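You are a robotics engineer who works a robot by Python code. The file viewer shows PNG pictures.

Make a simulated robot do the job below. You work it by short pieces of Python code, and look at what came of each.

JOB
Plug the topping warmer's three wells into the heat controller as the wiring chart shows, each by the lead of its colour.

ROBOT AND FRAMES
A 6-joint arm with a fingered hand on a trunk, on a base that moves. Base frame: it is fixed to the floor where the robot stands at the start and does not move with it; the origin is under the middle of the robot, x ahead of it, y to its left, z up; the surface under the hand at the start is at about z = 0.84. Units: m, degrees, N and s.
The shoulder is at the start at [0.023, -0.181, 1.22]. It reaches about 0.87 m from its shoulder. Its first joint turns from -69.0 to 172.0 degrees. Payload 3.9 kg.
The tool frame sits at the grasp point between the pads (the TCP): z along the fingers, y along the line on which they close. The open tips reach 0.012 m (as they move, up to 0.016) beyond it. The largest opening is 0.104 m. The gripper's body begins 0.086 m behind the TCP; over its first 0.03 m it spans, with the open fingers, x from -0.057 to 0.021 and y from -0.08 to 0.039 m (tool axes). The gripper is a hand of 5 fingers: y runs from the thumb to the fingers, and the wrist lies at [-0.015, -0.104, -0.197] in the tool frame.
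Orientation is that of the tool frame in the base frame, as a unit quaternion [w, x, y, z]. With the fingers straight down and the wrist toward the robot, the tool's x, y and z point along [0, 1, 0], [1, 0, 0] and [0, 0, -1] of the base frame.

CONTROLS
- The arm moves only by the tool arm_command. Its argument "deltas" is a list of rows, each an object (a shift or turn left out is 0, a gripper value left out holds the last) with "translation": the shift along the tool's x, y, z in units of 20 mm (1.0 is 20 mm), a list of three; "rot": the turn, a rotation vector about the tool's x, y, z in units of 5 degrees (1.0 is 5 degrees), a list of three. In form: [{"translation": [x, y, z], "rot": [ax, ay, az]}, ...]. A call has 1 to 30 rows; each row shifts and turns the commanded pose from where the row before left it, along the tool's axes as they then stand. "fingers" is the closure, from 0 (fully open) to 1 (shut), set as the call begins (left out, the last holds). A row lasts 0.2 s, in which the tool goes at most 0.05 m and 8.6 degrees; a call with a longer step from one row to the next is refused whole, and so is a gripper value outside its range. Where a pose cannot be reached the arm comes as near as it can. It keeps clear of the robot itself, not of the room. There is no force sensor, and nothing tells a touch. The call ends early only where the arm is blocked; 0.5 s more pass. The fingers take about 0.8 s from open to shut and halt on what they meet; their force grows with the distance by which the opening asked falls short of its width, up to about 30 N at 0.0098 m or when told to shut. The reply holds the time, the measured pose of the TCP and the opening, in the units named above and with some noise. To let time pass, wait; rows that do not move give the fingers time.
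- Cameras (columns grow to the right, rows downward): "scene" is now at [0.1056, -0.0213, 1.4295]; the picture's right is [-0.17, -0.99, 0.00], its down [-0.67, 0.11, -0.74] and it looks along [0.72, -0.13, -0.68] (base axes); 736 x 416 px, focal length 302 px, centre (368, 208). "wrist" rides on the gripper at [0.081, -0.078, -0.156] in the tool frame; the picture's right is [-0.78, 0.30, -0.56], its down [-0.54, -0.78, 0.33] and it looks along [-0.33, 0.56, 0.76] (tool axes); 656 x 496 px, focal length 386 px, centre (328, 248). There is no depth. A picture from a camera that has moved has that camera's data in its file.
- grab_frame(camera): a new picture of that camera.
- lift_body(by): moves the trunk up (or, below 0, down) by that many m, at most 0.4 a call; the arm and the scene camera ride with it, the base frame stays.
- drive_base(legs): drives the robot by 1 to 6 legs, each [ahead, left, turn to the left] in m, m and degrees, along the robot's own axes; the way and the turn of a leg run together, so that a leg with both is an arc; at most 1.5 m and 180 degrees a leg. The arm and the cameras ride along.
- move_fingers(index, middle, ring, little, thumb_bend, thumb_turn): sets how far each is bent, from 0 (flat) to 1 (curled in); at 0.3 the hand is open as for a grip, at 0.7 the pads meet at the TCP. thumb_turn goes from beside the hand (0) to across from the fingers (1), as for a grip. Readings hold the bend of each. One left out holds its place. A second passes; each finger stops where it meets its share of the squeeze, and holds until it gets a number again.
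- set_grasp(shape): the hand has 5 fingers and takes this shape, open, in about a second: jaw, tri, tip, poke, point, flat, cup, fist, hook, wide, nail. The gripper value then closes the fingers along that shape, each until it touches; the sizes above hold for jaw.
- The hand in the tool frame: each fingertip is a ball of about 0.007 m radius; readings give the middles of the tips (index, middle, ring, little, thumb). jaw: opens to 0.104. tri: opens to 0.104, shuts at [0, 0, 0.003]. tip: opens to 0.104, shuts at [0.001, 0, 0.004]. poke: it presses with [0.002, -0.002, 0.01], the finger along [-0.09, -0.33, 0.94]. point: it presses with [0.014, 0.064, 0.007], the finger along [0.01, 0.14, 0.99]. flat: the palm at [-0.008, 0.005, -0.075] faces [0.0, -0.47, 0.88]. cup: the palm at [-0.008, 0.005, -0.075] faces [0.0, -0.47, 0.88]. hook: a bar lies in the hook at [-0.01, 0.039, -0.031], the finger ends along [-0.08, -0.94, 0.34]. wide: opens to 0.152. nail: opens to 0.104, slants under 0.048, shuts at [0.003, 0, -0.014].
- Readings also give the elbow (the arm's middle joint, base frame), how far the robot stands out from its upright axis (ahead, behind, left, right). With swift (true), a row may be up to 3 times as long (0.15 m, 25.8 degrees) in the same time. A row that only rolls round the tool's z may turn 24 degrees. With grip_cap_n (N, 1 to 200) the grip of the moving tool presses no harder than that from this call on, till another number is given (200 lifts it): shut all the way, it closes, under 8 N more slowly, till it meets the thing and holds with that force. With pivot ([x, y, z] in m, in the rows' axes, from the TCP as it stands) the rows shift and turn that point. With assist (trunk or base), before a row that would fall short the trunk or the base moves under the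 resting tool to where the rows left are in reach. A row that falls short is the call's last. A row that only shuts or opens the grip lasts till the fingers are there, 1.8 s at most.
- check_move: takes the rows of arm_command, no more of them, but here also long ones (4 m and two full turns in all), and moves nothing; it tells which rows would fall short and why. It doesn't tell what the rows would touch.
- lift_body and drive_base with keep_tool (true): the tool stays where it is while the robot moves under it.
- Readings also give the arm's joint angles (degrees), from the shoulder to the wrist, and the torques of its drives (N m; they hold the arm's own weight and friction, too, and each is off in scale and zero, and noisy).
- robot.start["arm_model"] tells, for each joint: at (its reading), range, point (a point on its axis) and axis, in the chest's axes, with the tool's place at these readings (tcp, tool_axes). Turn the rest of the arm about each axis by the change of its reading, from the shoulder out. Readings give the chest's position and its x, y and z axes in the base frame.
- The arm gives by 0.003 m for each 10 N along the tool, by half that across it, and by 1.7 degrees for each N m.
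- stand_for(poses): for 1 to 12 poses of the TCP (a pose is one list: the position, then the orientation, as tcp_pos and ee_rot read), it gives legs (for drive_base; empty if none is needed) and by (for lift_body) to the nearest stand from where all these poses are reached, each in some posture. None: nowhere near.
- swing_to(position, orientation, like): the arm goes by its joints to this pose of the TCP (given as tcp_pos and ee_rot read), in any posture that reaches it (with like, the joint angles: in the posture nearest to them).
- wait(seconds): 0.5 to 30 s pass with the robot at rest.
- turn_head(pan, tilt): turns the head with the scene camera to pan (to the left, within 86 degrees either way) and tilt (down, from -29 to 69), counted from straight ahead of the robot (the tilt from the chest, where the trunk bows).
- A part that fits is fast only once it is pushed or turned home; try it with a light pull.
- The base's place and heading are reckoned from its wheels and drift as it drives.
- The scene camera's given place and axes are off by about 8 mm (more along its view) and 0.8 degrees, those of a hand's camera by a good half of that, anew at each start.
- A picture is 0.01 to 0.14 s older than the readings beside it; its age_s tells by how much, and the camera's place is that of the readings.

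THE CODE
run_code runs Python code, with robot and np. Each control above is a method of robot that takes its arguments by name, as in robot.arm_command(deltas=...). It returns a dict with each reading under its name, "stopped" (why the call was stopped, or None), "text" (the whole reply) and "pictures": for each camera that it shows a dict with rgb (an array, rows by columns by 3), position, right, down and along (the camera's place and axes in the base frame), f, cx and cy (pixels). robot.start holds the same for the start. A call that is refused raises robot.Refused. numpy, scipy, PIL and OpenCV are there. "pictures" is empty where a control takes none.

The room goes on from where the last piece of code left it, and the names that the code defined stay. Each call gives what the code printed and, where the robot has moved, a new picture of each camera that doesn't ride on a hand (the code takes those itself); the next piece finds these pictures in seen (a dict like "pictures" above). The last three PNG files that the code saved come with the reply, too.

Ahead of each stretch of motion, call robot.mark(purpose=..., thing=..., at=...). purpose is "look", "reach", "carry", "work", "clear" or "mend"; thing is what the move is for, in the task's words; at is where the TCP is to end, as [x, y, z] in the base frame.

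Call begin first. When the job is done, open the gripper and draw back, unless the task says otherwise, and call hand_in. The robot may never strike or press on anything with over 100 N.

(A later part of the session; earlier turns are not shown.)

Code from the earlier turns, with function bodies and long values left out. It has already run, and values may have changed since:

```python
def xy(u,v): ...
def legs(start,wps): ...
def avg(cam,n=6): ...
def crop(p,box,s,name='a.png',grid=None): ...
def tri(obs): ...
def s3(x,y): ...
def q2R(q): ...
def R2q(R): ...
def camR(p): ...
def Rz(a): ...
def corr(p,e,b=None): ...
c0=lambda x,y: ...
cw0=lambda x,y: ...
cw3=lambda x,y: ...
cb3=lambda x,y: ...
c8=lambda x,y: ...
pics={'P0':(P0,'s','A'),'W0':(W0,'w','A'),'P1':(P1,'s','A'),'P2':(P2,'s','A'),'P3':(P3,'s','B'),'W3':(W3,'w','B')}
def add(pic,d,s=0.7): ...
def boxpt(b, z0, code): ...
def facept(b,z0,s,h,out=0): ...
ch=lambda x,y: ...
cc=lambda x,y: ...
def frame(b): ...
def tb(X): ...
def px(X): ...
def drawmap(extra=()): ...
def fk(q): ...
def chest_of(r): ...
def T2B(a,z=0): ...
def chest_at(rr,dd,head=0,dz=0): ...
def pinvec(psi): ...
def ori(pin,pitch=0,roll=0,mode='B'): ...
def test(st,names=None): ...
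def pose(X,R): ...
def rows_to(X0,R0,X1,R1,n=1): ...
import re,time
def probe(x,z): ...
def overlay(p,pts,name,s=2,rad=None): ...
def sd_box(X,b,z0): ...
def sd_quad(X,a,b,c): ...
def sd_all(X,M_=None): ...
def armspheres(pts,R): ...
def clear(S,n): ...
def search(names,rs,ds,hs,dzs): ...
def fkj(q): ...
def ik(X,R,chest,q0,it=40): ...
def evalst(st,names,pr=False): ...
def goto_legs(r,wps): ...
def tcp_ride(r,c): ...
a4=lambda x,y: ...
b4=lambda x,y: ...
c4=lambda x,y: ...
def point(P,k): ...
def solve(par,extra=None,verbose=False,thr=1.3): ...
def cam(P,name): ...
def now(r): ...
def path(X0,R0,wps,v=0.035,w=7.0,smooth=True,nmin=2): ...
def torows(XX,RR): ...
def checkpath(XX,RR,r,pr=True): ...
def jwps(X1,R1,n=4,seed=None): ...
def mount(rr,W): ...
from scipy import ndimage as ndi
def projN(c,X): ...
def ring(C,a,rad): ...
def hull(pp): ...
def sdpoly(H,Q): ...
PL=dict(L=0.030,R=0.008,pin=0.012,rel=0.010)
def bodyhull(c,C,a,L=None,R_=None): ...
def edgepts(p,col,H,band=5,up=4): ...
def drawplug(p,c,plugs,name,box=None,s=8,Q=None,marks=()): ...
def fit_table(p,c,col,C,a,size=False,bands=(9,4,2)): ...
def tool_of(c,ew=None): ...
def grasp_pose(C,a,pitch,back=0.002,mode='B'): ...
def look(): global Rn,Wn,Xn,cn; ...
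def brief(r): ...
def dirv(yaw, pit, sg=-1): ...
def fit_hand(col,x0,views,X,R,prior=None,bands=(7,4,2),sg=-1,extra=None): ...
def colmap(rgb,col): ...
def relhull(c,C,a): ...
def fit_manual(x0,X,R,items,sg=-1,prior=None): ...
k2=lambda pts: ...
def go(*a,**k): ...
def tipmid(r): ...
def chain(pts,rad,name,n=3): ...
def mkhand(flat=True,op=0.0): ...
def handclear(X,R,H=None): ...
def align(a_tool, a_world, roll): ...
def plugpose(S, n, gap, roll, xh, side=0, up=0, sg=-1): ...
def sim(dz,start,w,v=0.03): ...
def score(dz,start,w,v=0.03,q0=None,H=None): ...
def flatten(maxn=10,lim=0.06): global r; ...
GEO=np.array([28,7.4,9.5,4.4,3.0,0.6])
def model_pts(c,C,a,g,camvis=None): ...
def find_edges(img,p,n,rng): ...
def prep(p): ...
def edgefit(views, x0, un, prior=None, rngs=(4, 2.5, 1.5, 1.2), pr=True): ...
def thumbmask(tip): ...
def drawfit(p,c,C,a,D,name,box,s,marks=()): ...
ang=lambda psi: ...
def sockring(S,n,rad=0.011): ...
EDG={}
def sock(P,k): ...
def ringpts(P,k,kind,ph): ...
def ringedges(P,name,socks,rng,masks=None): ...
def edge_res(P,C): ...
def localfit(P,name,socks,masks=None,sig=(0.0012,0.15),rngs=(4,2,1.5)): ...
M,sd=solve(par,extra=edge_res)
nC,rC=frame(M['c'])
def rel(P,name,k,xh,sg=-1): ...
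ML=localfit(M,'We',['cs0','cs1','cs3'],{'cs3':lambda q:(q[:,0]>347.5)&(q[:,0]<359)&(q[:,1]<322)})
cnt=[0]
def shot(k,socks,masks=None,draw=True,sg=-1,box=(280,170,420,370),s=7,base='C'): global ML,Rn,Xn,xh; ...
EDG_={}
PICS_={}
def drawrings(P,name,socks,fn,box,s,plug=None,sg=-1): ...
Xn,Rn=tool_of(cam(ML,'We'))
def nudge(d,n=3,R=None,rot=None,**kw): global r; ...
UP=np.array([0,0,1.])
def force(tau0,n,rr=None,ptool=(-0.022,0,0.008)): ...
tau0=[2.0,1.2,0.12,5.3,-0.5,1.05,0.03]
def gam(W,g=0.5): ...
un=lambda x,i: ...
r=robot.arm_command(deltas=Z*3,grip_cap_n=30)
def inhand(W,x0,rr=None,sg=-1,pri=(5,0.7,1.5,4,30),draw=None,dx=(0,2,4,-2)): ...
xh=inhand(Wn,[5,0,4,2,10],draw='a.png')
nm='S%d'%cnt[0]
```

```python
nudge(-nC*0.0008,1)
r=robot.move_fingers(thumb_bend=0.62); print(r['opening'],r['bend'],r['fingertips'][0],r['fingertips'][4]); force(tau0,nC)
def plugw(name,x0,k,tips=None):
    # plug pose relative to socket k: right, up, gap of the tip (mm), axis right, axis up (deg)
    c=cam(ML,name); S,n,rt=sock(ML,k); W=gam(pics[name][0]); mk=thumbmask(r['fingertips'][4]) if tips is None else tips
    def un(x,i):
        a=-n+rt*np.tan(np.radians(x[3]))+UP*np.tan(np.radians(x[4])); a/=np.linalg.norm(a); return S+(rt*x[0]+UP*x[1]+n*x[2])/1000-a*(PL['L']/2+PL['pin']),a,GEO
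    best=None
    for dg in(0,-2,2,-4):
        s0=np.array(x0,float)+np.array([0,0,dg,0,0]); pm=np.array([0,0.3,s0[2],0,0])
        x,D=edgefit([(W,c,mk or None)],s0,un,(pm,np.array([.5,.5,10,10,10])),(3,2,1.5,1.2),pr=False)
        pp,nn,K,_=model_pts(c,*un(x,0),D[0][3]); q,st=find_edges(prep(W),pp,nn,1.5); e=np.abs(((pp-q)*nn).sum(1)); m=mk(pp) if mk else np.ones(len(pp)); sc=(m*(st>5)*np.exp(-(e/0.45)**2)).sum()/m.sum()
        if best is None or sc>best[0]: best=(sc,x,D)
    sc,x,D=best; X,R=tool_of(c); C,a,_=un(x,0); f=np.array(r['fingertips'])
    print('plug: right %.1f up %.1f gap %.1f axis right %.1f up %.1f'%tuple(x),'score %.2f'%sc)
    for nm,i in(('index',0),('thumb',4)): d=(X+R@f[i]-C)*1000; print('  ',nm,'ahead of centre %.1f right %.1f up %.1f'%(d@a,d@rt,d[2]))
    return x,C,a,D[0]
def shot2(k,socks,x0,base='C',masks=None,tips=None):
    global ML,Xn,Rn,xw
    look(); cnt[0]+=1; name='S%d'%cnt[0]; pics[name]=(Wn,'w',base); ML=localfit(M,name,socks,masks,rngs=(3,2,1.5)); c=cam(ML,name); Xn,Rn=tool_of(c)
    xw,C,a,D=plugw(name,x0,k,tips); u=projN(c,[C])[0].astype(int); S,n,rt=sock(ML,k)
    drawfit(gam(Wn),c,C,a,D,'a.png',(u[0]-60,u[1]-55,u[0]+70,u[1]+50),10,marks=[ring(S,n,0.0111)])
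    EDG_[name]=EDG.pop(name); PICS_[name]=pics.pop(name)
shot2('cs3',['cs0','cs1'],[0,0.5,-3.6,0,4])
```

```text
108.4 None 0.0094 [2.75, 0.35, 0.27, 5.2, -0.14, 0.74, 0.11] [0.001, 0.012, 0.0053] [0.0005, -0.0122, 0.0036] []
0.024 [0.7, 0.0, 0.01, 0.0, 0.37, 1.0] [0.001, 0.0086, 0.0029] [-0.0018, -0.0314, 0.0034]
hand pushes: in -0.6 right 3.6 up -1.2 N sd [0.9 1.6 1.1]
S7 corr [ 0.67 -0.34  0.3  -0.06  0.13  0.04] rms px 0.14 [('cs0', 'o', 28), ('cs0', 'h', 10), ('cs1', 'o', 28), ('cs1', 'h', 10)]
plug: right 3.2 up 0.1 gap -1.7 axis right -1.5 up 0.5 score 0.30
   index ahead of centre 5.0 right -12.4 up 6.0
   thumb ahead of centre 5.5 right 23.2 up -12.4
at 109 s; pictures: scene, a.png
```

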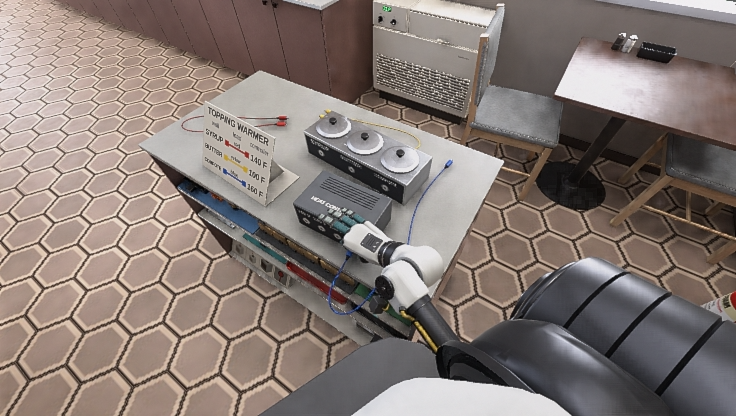

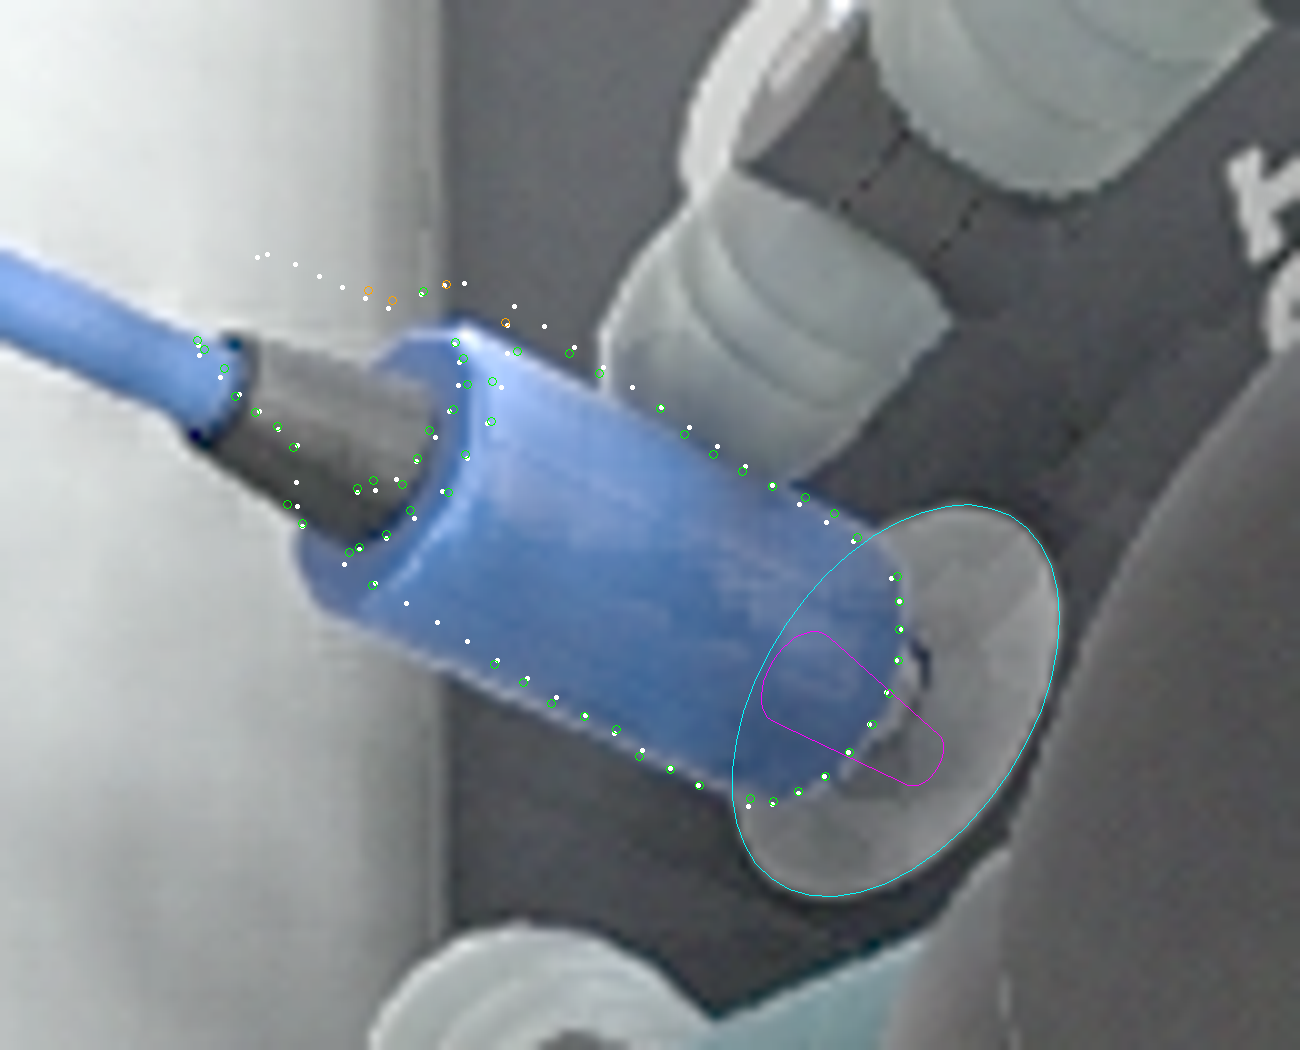

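```python
yv=Rn[:,1]
nudge(yv*0.0055+nC*0.001,2); nudge(nC*0.006-yv*0.001,2); force(tau0,nC)
shot2('cs3',['cs0','cs1'],[0,0.5,-3.6,0,6])
```

```text
110.2 None 0.0206 [2.13, 1.13, 0.26, 5.41, -0.63, 0.74, 0.01] [0.0023, 0.0037, 0.0021] [-0.0018, -0.0314, 0.0034] []
110.9 None 0.0197 [1.71, 1.25, 0.19, 4.67, -0.42, 0.82, 0.02] [0.0023, 0.0037, 0.0021] [-0.0018, -0.0314, 0.0034] []
hand pushes: in 0.1 right -0.5 up -1.5 N sd [0.9 1.6 1.1]
S8 corr [-0.06  0.32  0.43 -0.12  0.07  0.03] rms px 0.11 [('cs0', 'o', 28), ('cs0', 'h', 10), ('cs1', 'o', 28), ('cs1', 'h', 10)]
plug: right 4.2 up 3.1 gap 1.7 axis right -10.3 up -0.1 score 0.55
   index ahead of centre 1.2 right -15.1 up 3.9
   thumb ahead of centre -1.1 right 15.9 up -12.7
at 111 s; pictures: scene, a.png
```

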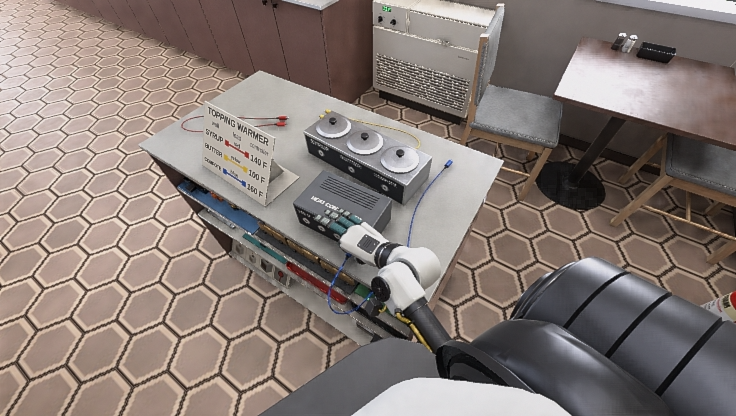

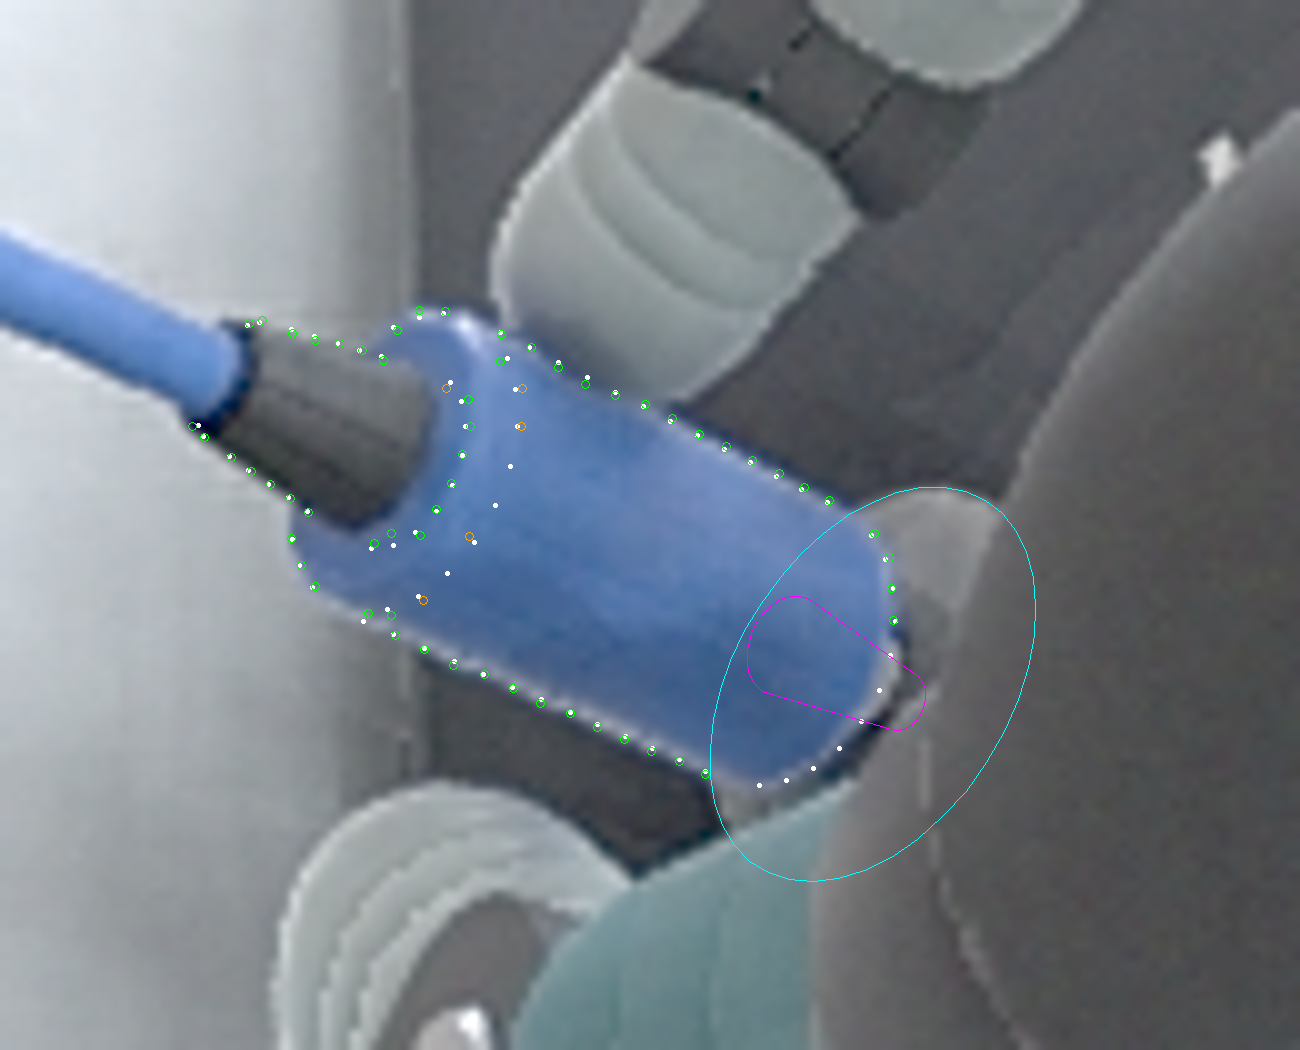

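```python
nm='S%d'%cnt[0]; pics[nm]=PICS_[nm]
for x0 in([0,0.5,-3.6,-4,13],[0,0.5,-3,-8,8],[0,0.5,-3,0,16]):
    xw,C,a,D=plugw(nm,x0,'cs3')
xw,C,a,D=plugw(nm,[0,0.5,-3.6,-4,13],'cs3'); c=cam(ML,nm); u=projN(c,[C])[0].astype(int)
drawfit(gam(Wn),c,C,a,D,'a.png',(u[0]-60,u[1]-55,u[0]+70,u[1]+50),10,marks=[Xn+Rn@np.array(r['fingertips'][i]) for i in(0,4)]); pics.pop(nm)
print(r['bend'])
Pn=avg('scene',1); crop(Pn,(300,140,470,330),7,'c.png')
```

```text
plug: right -1.5 up 2.0 gap -4.9 axis right -8.5 up 13.6 score 0.35
   index ahead of centre -4.6 right -8.6 up 10.5
   thumb ahead of centre -9.8 right 22.4 up -6.1
plug: right -1.7 up 1.0 gap -3.7 axis right -11.2 up 6.4 score 0.37
   index ahead of centre -4.2 right -9.5 up 8.6
   thumb ahead of centre -8.8 right 21.5 up -7.9
plug: right 0.3 up 3.6 gap -3.0 axis right -3.1 up 17.0 score 0.29
   index ahead of centre -3.1 right -8.3 up 10.3
   thumb ahead of centre -6.5 right 22.8 up -6.3
plug: right -1.5 up 2.0 gap -4.9 axis right -8.5 up 13.6 score 0.35
   index ahead of centre -4.6 right -8.6 up 10.5
   thumb ahead of centre -9.8 right 22.4 up -6.1
[0.71, 0.0, 0.01, 0.0, 0.36, 1.0]
at 111 s; pictures: a.png, c.png
```

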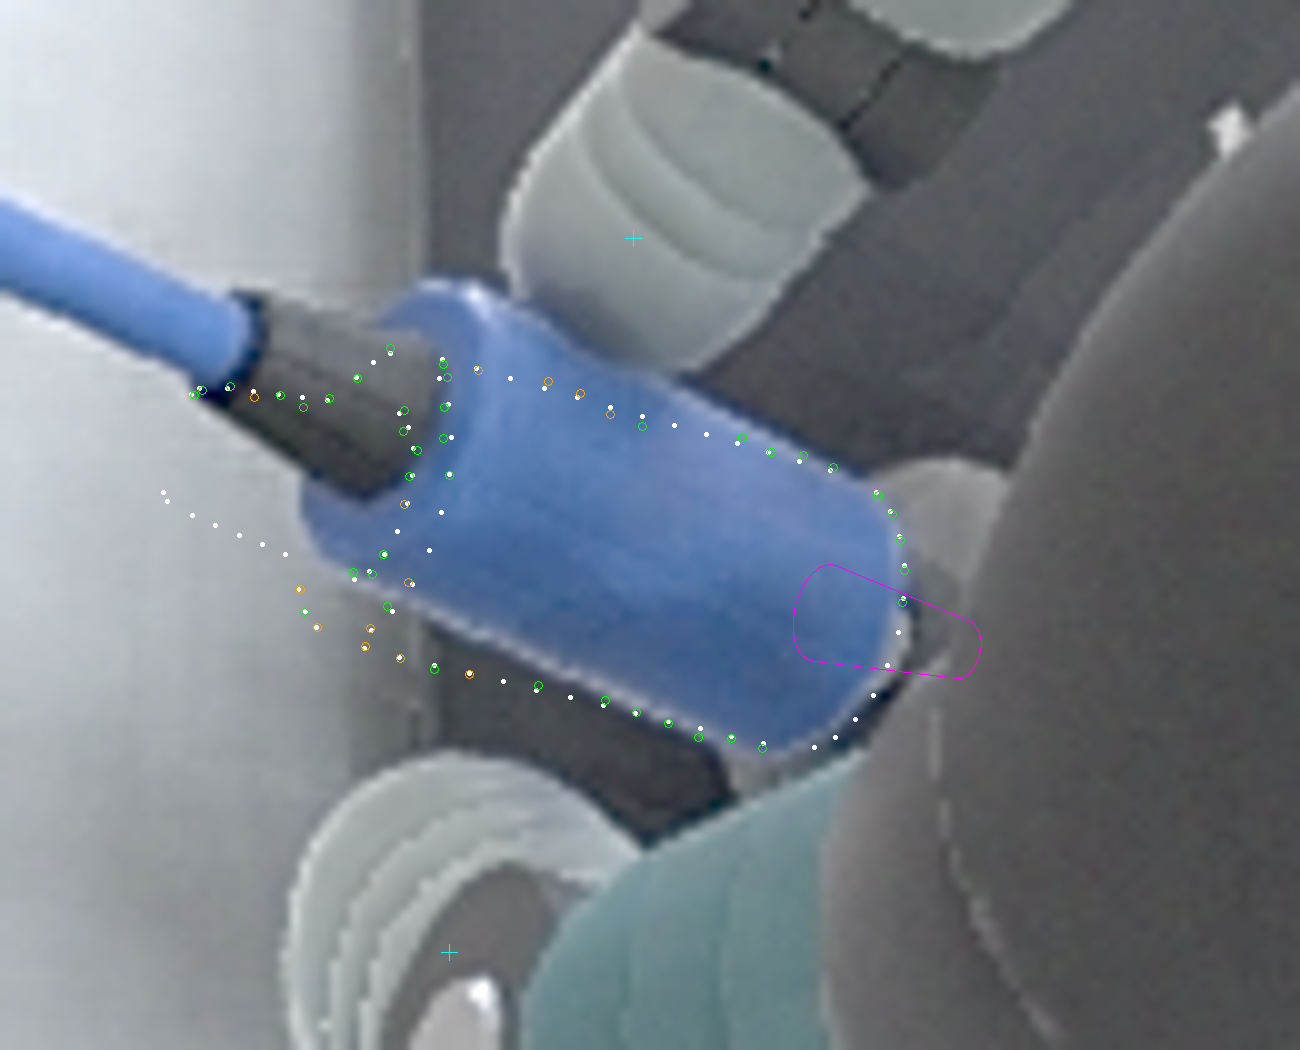

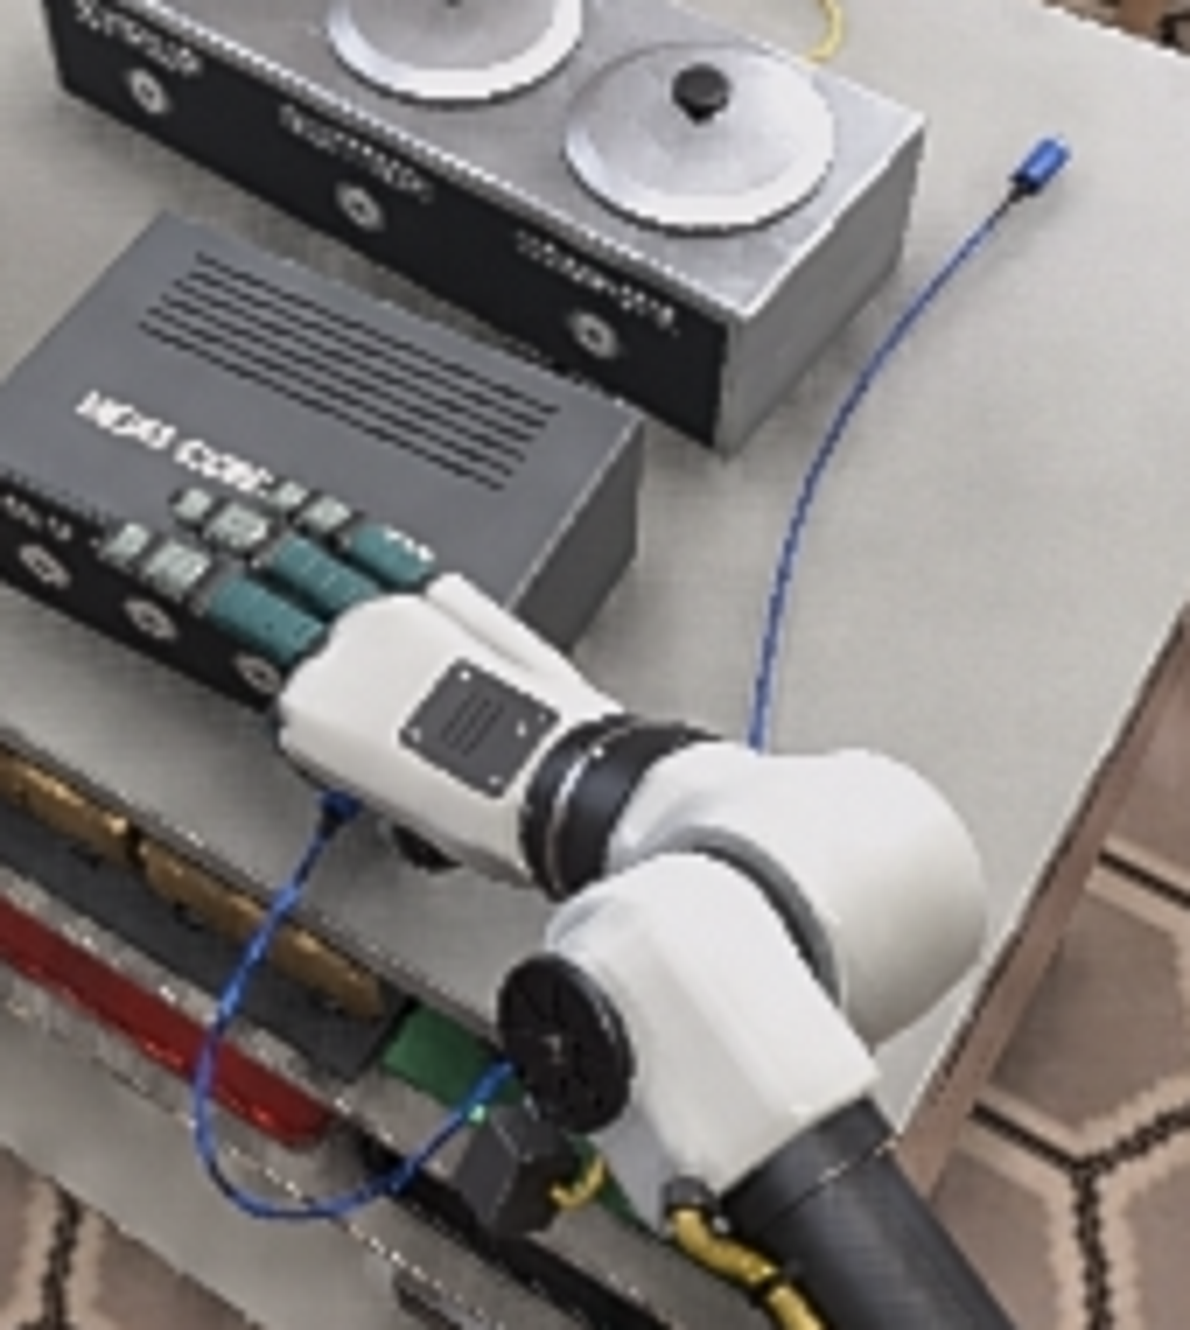

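```python
import itertools
def gradimg(W):
    a=np.stack([ndi.gaussian_filter(W['rgb'][...,k].astype(float),0.9) for k in range(3)],-1); return np.gradient(a,axis=1),np.gradient(a,axis=0)
def coarse(W,c,un,cands,mk,top=3):
    gx,gy=gradimg(W); sc=[]; m=None
    for x in cands:
        p,n,K,_=model_pts(c,*un(np.array(x,float),0)); u=np.clip(np.round(p-0.5).astype(int),0,[gx.shape[1]-1,gx.shape[0]-1])
        g=np.linalg.norm(gx[u[:,1],u[:,0]]*n[:,:1]+gy[u[:,1],u[:,0]]*n[:,1:],axis=1); t=np.linalg.norm(-gx[u[:,1],u[:,0]]*n[:,1:]+gy[u[:,1],u[:,0]]*n[:,:1],axis=1)
        if m is None or len(m)!=len(p): m=mk(p) if mk else np.ones(len(p))
        sc.append((np.clip(g-t,0,25)*m).sum())
    return [np.array(cands[i],float) for i in np.argsort(sc)[::-1][:top]]
def refine(W,c,un,starts,mk,prior):
    best=None; im=prep(W)
    for s0 in starts:
        x,D=edgefit([(W,c,mk)],s0,un,prior(s0),(2.5,1.8,1.3),pr=False)
        pp,nn,K,_=model_pts(c,*un(x,0),D[0][3]); q,st=find_edges(im,pp,nn,1.5); e=np.abs(((pp-q)*nn).sum(1)); m=mk(pp) if mk else np.ones(len(pp)); sc=(m*(st>6)*np.exp(-(e/0.45)**2)).sum()/m.sum()
        if best is None or sc>best[0]: best=(sc,x,D)
    return best
def plugw(name,x0,k,tips=None):
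    c=cam(ML,name); S,n,rt=sock(ML,k); W=gam(pics[name][0]); mk=(thumbmask(r['fingertips'][4]) if tips is None else tips) or None
    def un(x,i):
        a=-n+rt*np.tan(np.radians(x[3]))+UP*np.tan(np.radians(x[4])); a/=np.linalg.norm(a); return S+(rt*x[0]+UP*x[1]+n*x[2])/1000-a*(PL['L']/2+PL['pin']),a,GEO
    cands=[x0]+[[0,u,g,ar,au] for u in(0,0.8) for g in np.arange(-11,1,1.0) for ar in range(-9,10,3) for au in range(-6,13,2)]
    sc,x,D=refine(W,c,un,coarse(W,c,un,cands,mk),mk,lambda s:(np.array([0,0.3,s[2],0,0]),np.array([.5,.5,10,10,10])))
    X,R=tool_of(c); C,a,_=un(x,0); f=np.array(r['fingertips'])
    print('plug: right %.1f up %.1f gap %.1f axis right %.1f up %.1f'%tuple(x),'score %.2f'%sc)
    for nm,i in(('index',0),('thumb',4)): d=(X+R@f[i]-C)*1000; print('  ',nm,'ahead of centre %.1f right %.1f up %.1f'%(d@a,d@rt,d[2]),' in tool',(R.T@(C-X)*1000).round(1))
    return x,C,a,D[0]
def inhand(W,x0,rr=None,sg=-1,pri=(5,0.7,1.5,4,30),draw=None,span=1):
    rr=rr or r; k=corr(pics['T'][0],M['ew']); f=np.array(rr['fingertips']); mid=(f[0]+f[4])/2*1000; G=gam(W)
    un=lambda x,i:(x[:3]/1000,dirv(x[3],x[4],sg),GEO); mk=thumbmask(f[4])
    cands=[list(x0)]+[[x0[0]+dx,mid[1]+0.3+dy,mid[2]+0.3+np.tan(np.radians(x0[4]+dp))*(x0[0]+dx-mid[0])*sg,x0[3]+dyw,x0[4]+dp] for dx in np.arange(-3*span,5.1*span,1.0) for dy in(-1.6,-.8,0,.8,1.6) for dp in np.arange(-8*span,8.1*span,2.5) for dyw in(-3,0,3)]
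    sc,x,D=refine(G,k,un,coarse(G,k,un,cands,mk),mk,lambda s:(np.array([s[0],mid[1]+0.3,mid[2]+0.4+np.tan(np.radians(s[4]))*(s[0]-mid[0])*sg,s[3],s[4]]),np.array(pri,float)))
    C,a,_=un(x,0); print('in hand',x.round(2),'score %.2f'%sc,'tip',((C+a*(PL['L']/2+PL['pin']))*1000).round(1),'pinch mid',mid.round(1))
    if draw: drawfit(G,k,C,a,D[0],draw,(250,250,380,350),11)
    return x
pics[nm]=PICS_[nm]; t0=time.time()
xw,C,a,D=plugw(nm,[0,0.5,-3.6,0,5],'cs3'); print(time.time()-t0)
drawfit(gam(Wn),c,C,a,D,'a.png',(u[0]-60,u[1]-55,u[0]+70,u[1]+50),10,marks=[Xn+Rn@np.array(r['fingertips'][i]) for i in(0,4)]); pics.pop(nm);
```

```text
plug: right 1.7 up 1.1 gap -3.0 axis right -3.9 up 5.1 score 0.51
   index ahead of centre -4.6 right -10.0 up 8.0  in tool [-3.4 -8.7  5.8]
   thumb ahead of centre -4.9 right 21.0 up -8.6  in tool [-3.4 -8.7  5.8]
3.6558899879455566
at 111 s; pictures: a.png
```

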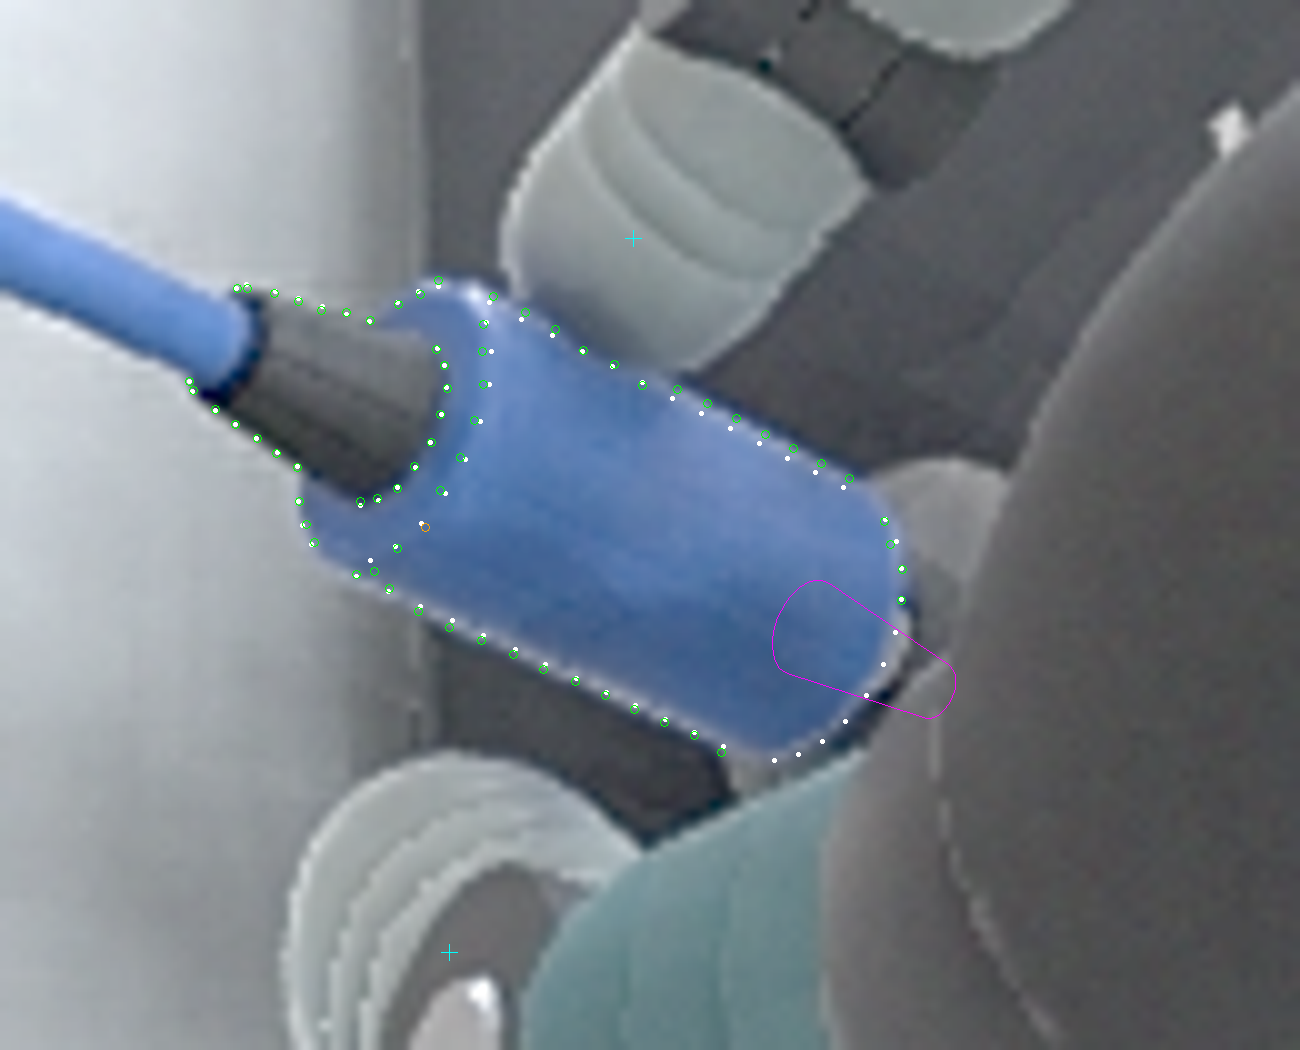

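```python
def st(): print('  ',r['opening'],r['bend'],r['fingertips'][0],r['fingertips'][4],end=' '); force(tau0,nC)
nudge(Rn[:,2]*0.0015,1)
r=robot.move_fingers(thumb_bend=0.72); st()
nudge(-yv*0.003,1); st()
r=robot.move_fingers(thumb_bend=0.78); st()
shot2('cs3',['cs0','cs1'],[0,0.5,-3.6,0,3])
```

```text
111.4 None 0.0202 [2.12, 1.51, 0.25, 4.75, -0.52, 0.74, -0.01] [0.0023, 0.0037, 0.0021] [-0.0018, -0.0314, 0.0034] []
   0.008 [0.65, 0.0, 0.01, 0.0, 0.77, 1.0] [0.0013, 0.0114, 0.0055] [-0.0001, -0.0112, 0.0043] hand pushes: in 2.0 right -2.6 up -0.5 N sd [0.9 1.6 1.1]
113.5 None 0.0084 [2.78, 2.27, 0.14, 5.25, -0.91, 1.3, -0.08] [0.0005, 0.0103, 0.004] [0.001, -0.0136, 0.0045] []
   0.0084 [0.67, 0.0, 0.01, 0.0, 0.76, 1.0] [0.0005, 0.0103, 0.004] [0.001, -0.0136, 0.0045] hand pushes: in 2.8 right -0.3 up -0.5 N sd [0.9 1.6 1.1]
   0.0092 [0.7, 0.0, 0.01, 0.0, 0.81, 1.0] [0.0014, 0.0071, 0.0031] [-0.0026, -0.0176, 0.0045] hand pushes: in 1.3 right 1.2 up -0.4 N sd [0.9 1.6 1.1]
S9 corr [-0.29  0.13  0.2  -0.09  0.04  0.02] rms px 0.12 [('cs0', 'o', 28), ('cs0', 'h', 10), ('cs1', 'o', 28), ('cs1', 'h', 10)]
plug: right 0.0 up 1.2 gap -2.7 axis right -2.1 up 9.6 score 0.67
   index ahead of centre -3.3 right -7.4 up 8.3  in tool [-3.1 -3.2  8. ]
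   thumb ahead of centre -2.7 right 14.3 up -3.6  in tool [-3.1 -3.2  8. ]
at 115 s; pictures: scene, a.png
```

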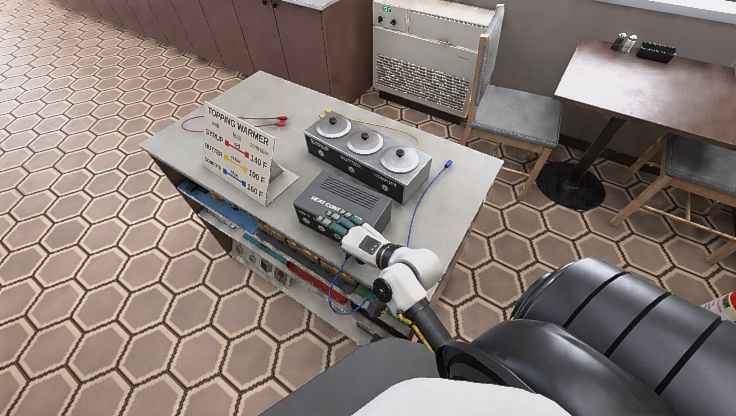

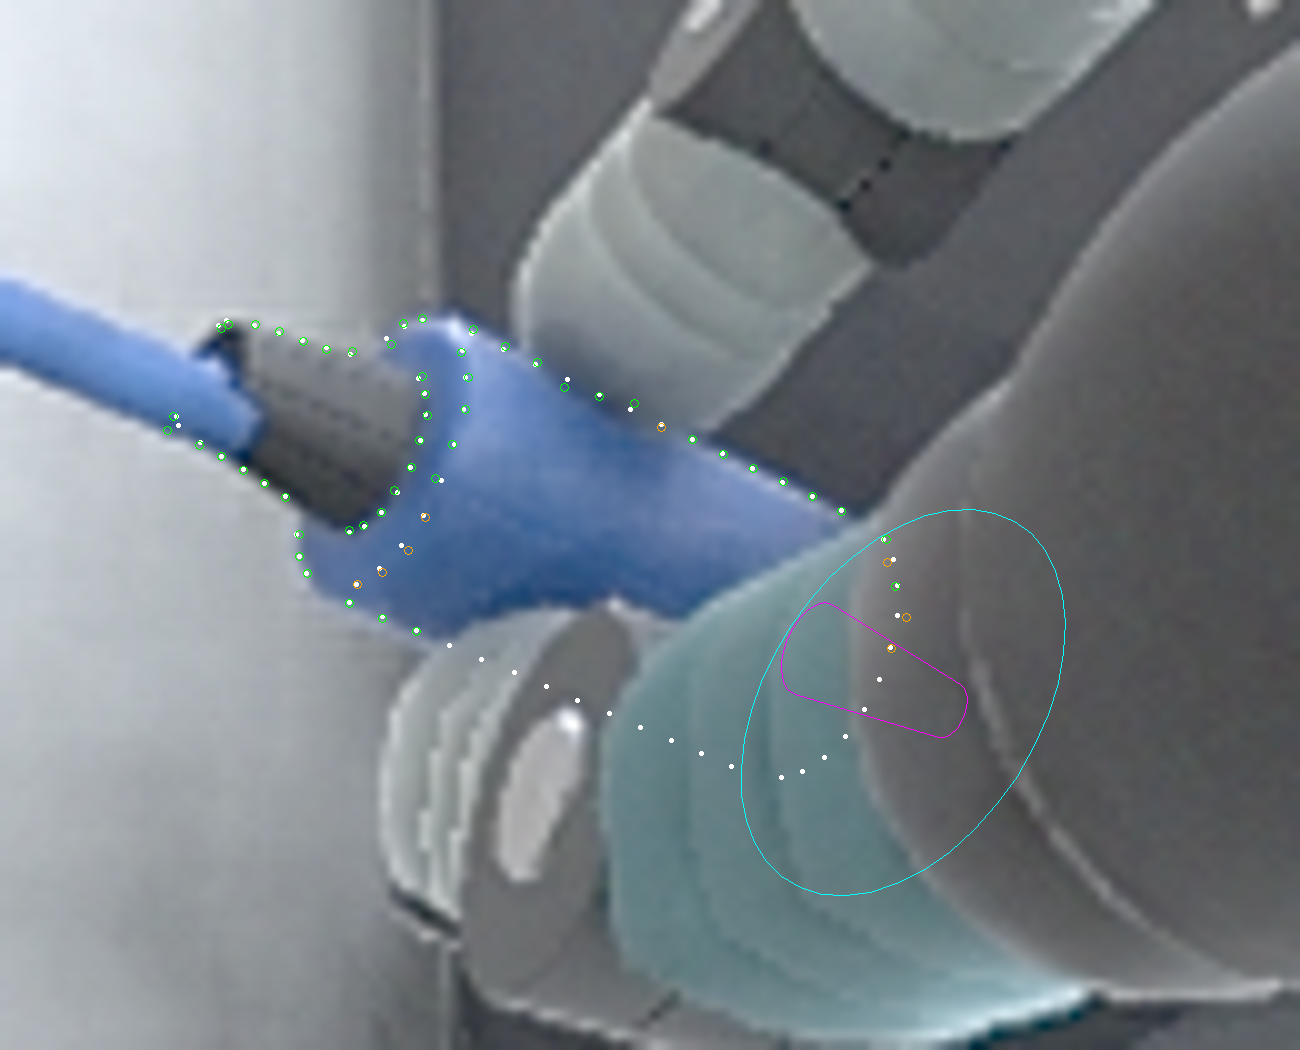

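```python
r=robot.move_fingers(thumb_bend=0.62); st()
nudge(Rn[:,2]*0.003+yv*0.002,1); st()
shot2('cs3',['cs0','cs1'],[0,0.5,-3,0,7])
```

```text
0.0238 [0.7, 0.0, 0.01, 0.0, 0.33, 1.0] [0.0014, 0.0071, 0.0031] [-0.0041, -0.0311, 0.0045] hand pushes: in 0.4 right 1.7 up -0.7 N sd [0.9 1.6 1.1]
116.7 None 0.0232 [2.5, 1.64, 0.19, 5.29, -0.57, 0.91, 0.04] [0.0014, 0.0071, 0.0031] [-0.0041, -0.0311, 0.0045] []
   0.0232 [0.7, 0.0, 0.01, 0.0, 0.33, 1.0] [0.0014, 0.0071, 0.0031] [-0.0041, -0.0311, 0.0045] hand pushes: in -0.2 right 0.9 up 0.1 N sd [0.9 1.6 1.1]
S10 corr [ 0.27  0.    0.46 -0.14  0.1   0.03] rms px 0.13 [('cs0', 'o', 28), ('cs0', 'h', 10), ('cs1', 'o', 28), ('cs1', 'h', 10)]
plug: right -0.6 up 0.4 gap -2.0 axis right -5.4 up 7.4 score 0.61
   index ahead of centre -0.9 right -12.4 up 5.7  in tool [-1.9 -6.4  3.2]
   thumb ahead of centre -1.8 right 21.6 up -12.1  in tool [-1.9 -6.4  3.2]
at 117 s; pictures: scene, a.png
```

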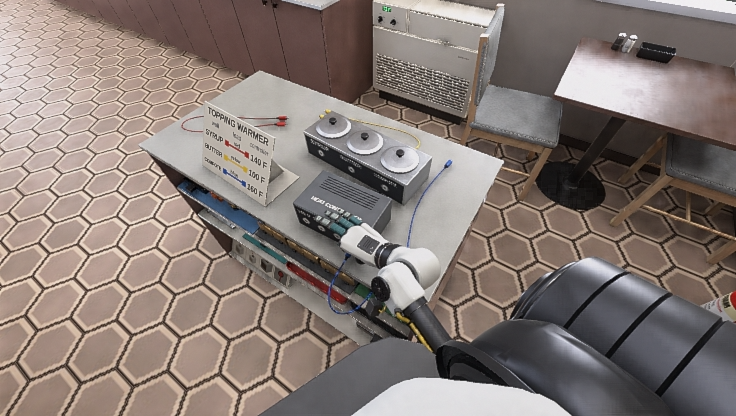

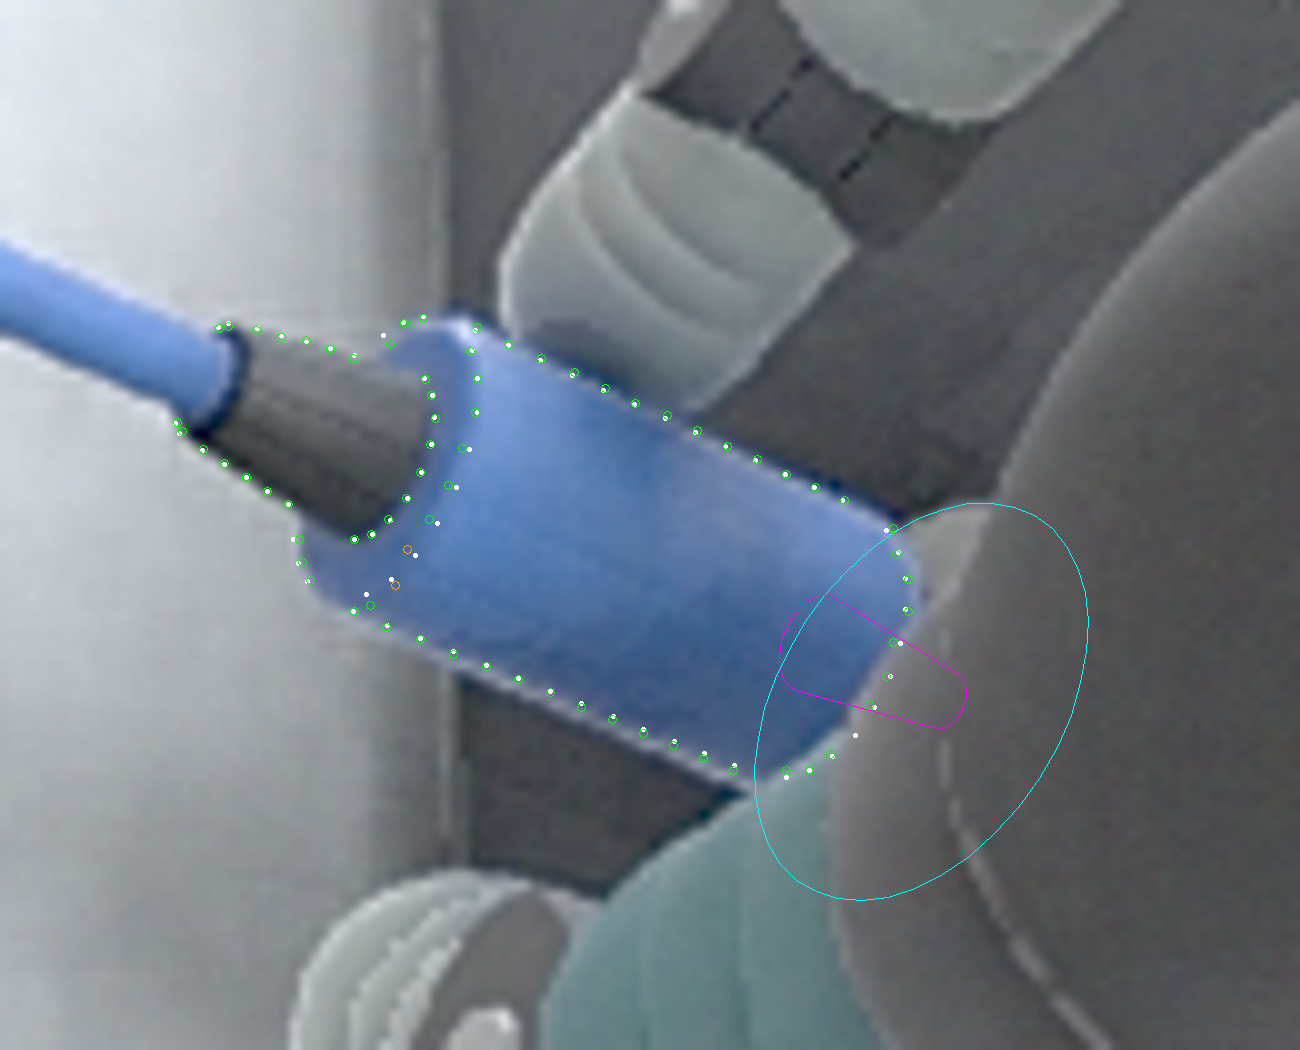

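```python
r=robot.move_fingers(thumb_turn=0.96); st()
```

```text
0.025 [0.7, 0.0, 0.01, 0.0, 0.33, 0.99] [0.0014, 0.0071, 0.0031] [0.0031, -0.033, 0.0066] hand pushes: in 0.1 right 0.7 up -0.1 N sd [0.9 1.6 1.1]
at 118 s; pictures: scene
```

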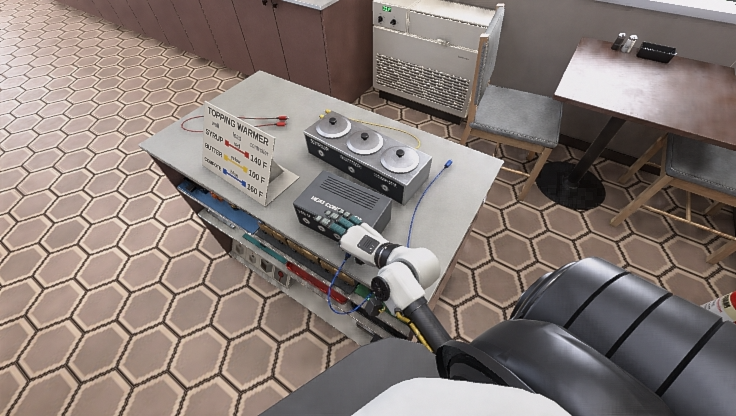

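```python
nudge(-yv*0.0015,1)
r=robot.move_fingers(thumb_bend=0.71); st()
nudge(-yv*0.001-nC*0.002,1); st()
shot2('cs3',['cs0','cs1'],[0,0.5,-3,0,2])
```

```text
118.0 None 0.0253 [1.53, 1.85, 0.18, 4.82, -0.53, 0.9, 0.04] [0.0014, 0.0071, 0.0031] [0.0031, -0.033, 0.0066] []
   0.0214 [0.7, 0.0, 0.01, 0.0, 0.33, 0.99] [0.0008, 0.0071, 0.0049] [0.0033, -0.029, 0.0066] hand pushes: in -0.1 right 1.8 up -0.3 N sd [0.9 1.6 1.1]
120.0 None 0.0238 [1.55, 2.33, 0.18, 4.7, -0.87, 0.78, -0.03] [0.0008, 0.0078, 0.0041] [0.0013, -0.0309, 0.0066] []
   0.0238 [0.69, 0.0, 0.01, 0.0, 0.33, 0.99] [0.0008, 0.0078, 0.0041] [0.0013, -0.0309, 0.0066] hand pushes: in 1.2 right 2.5 up -0.7 N sd [0.9 1.6 1.1]
S11 corr [ 0.17  0.9   0.36 -0.2   0.06  0.03] rms px 0.11 [('cs0', 'o', 28), ('cs0', 'h', 10), ('cs1', 'o', 28), ('cs1', 'h', 10)]
plug: right 0.1 up 1.2 gap -2.2 axis right -5.1 up 8.8 score 0.64
   index ahead of centre 0.9 right -11.5 up 4.4  in tool [-0.6 -4.4  3. ]
   thumb ahead of centre -6.2 right 21.7 up -15.6  in tool [-0.6 -4.4  3. ]
at 120 s; pictures: scene, a.png
```

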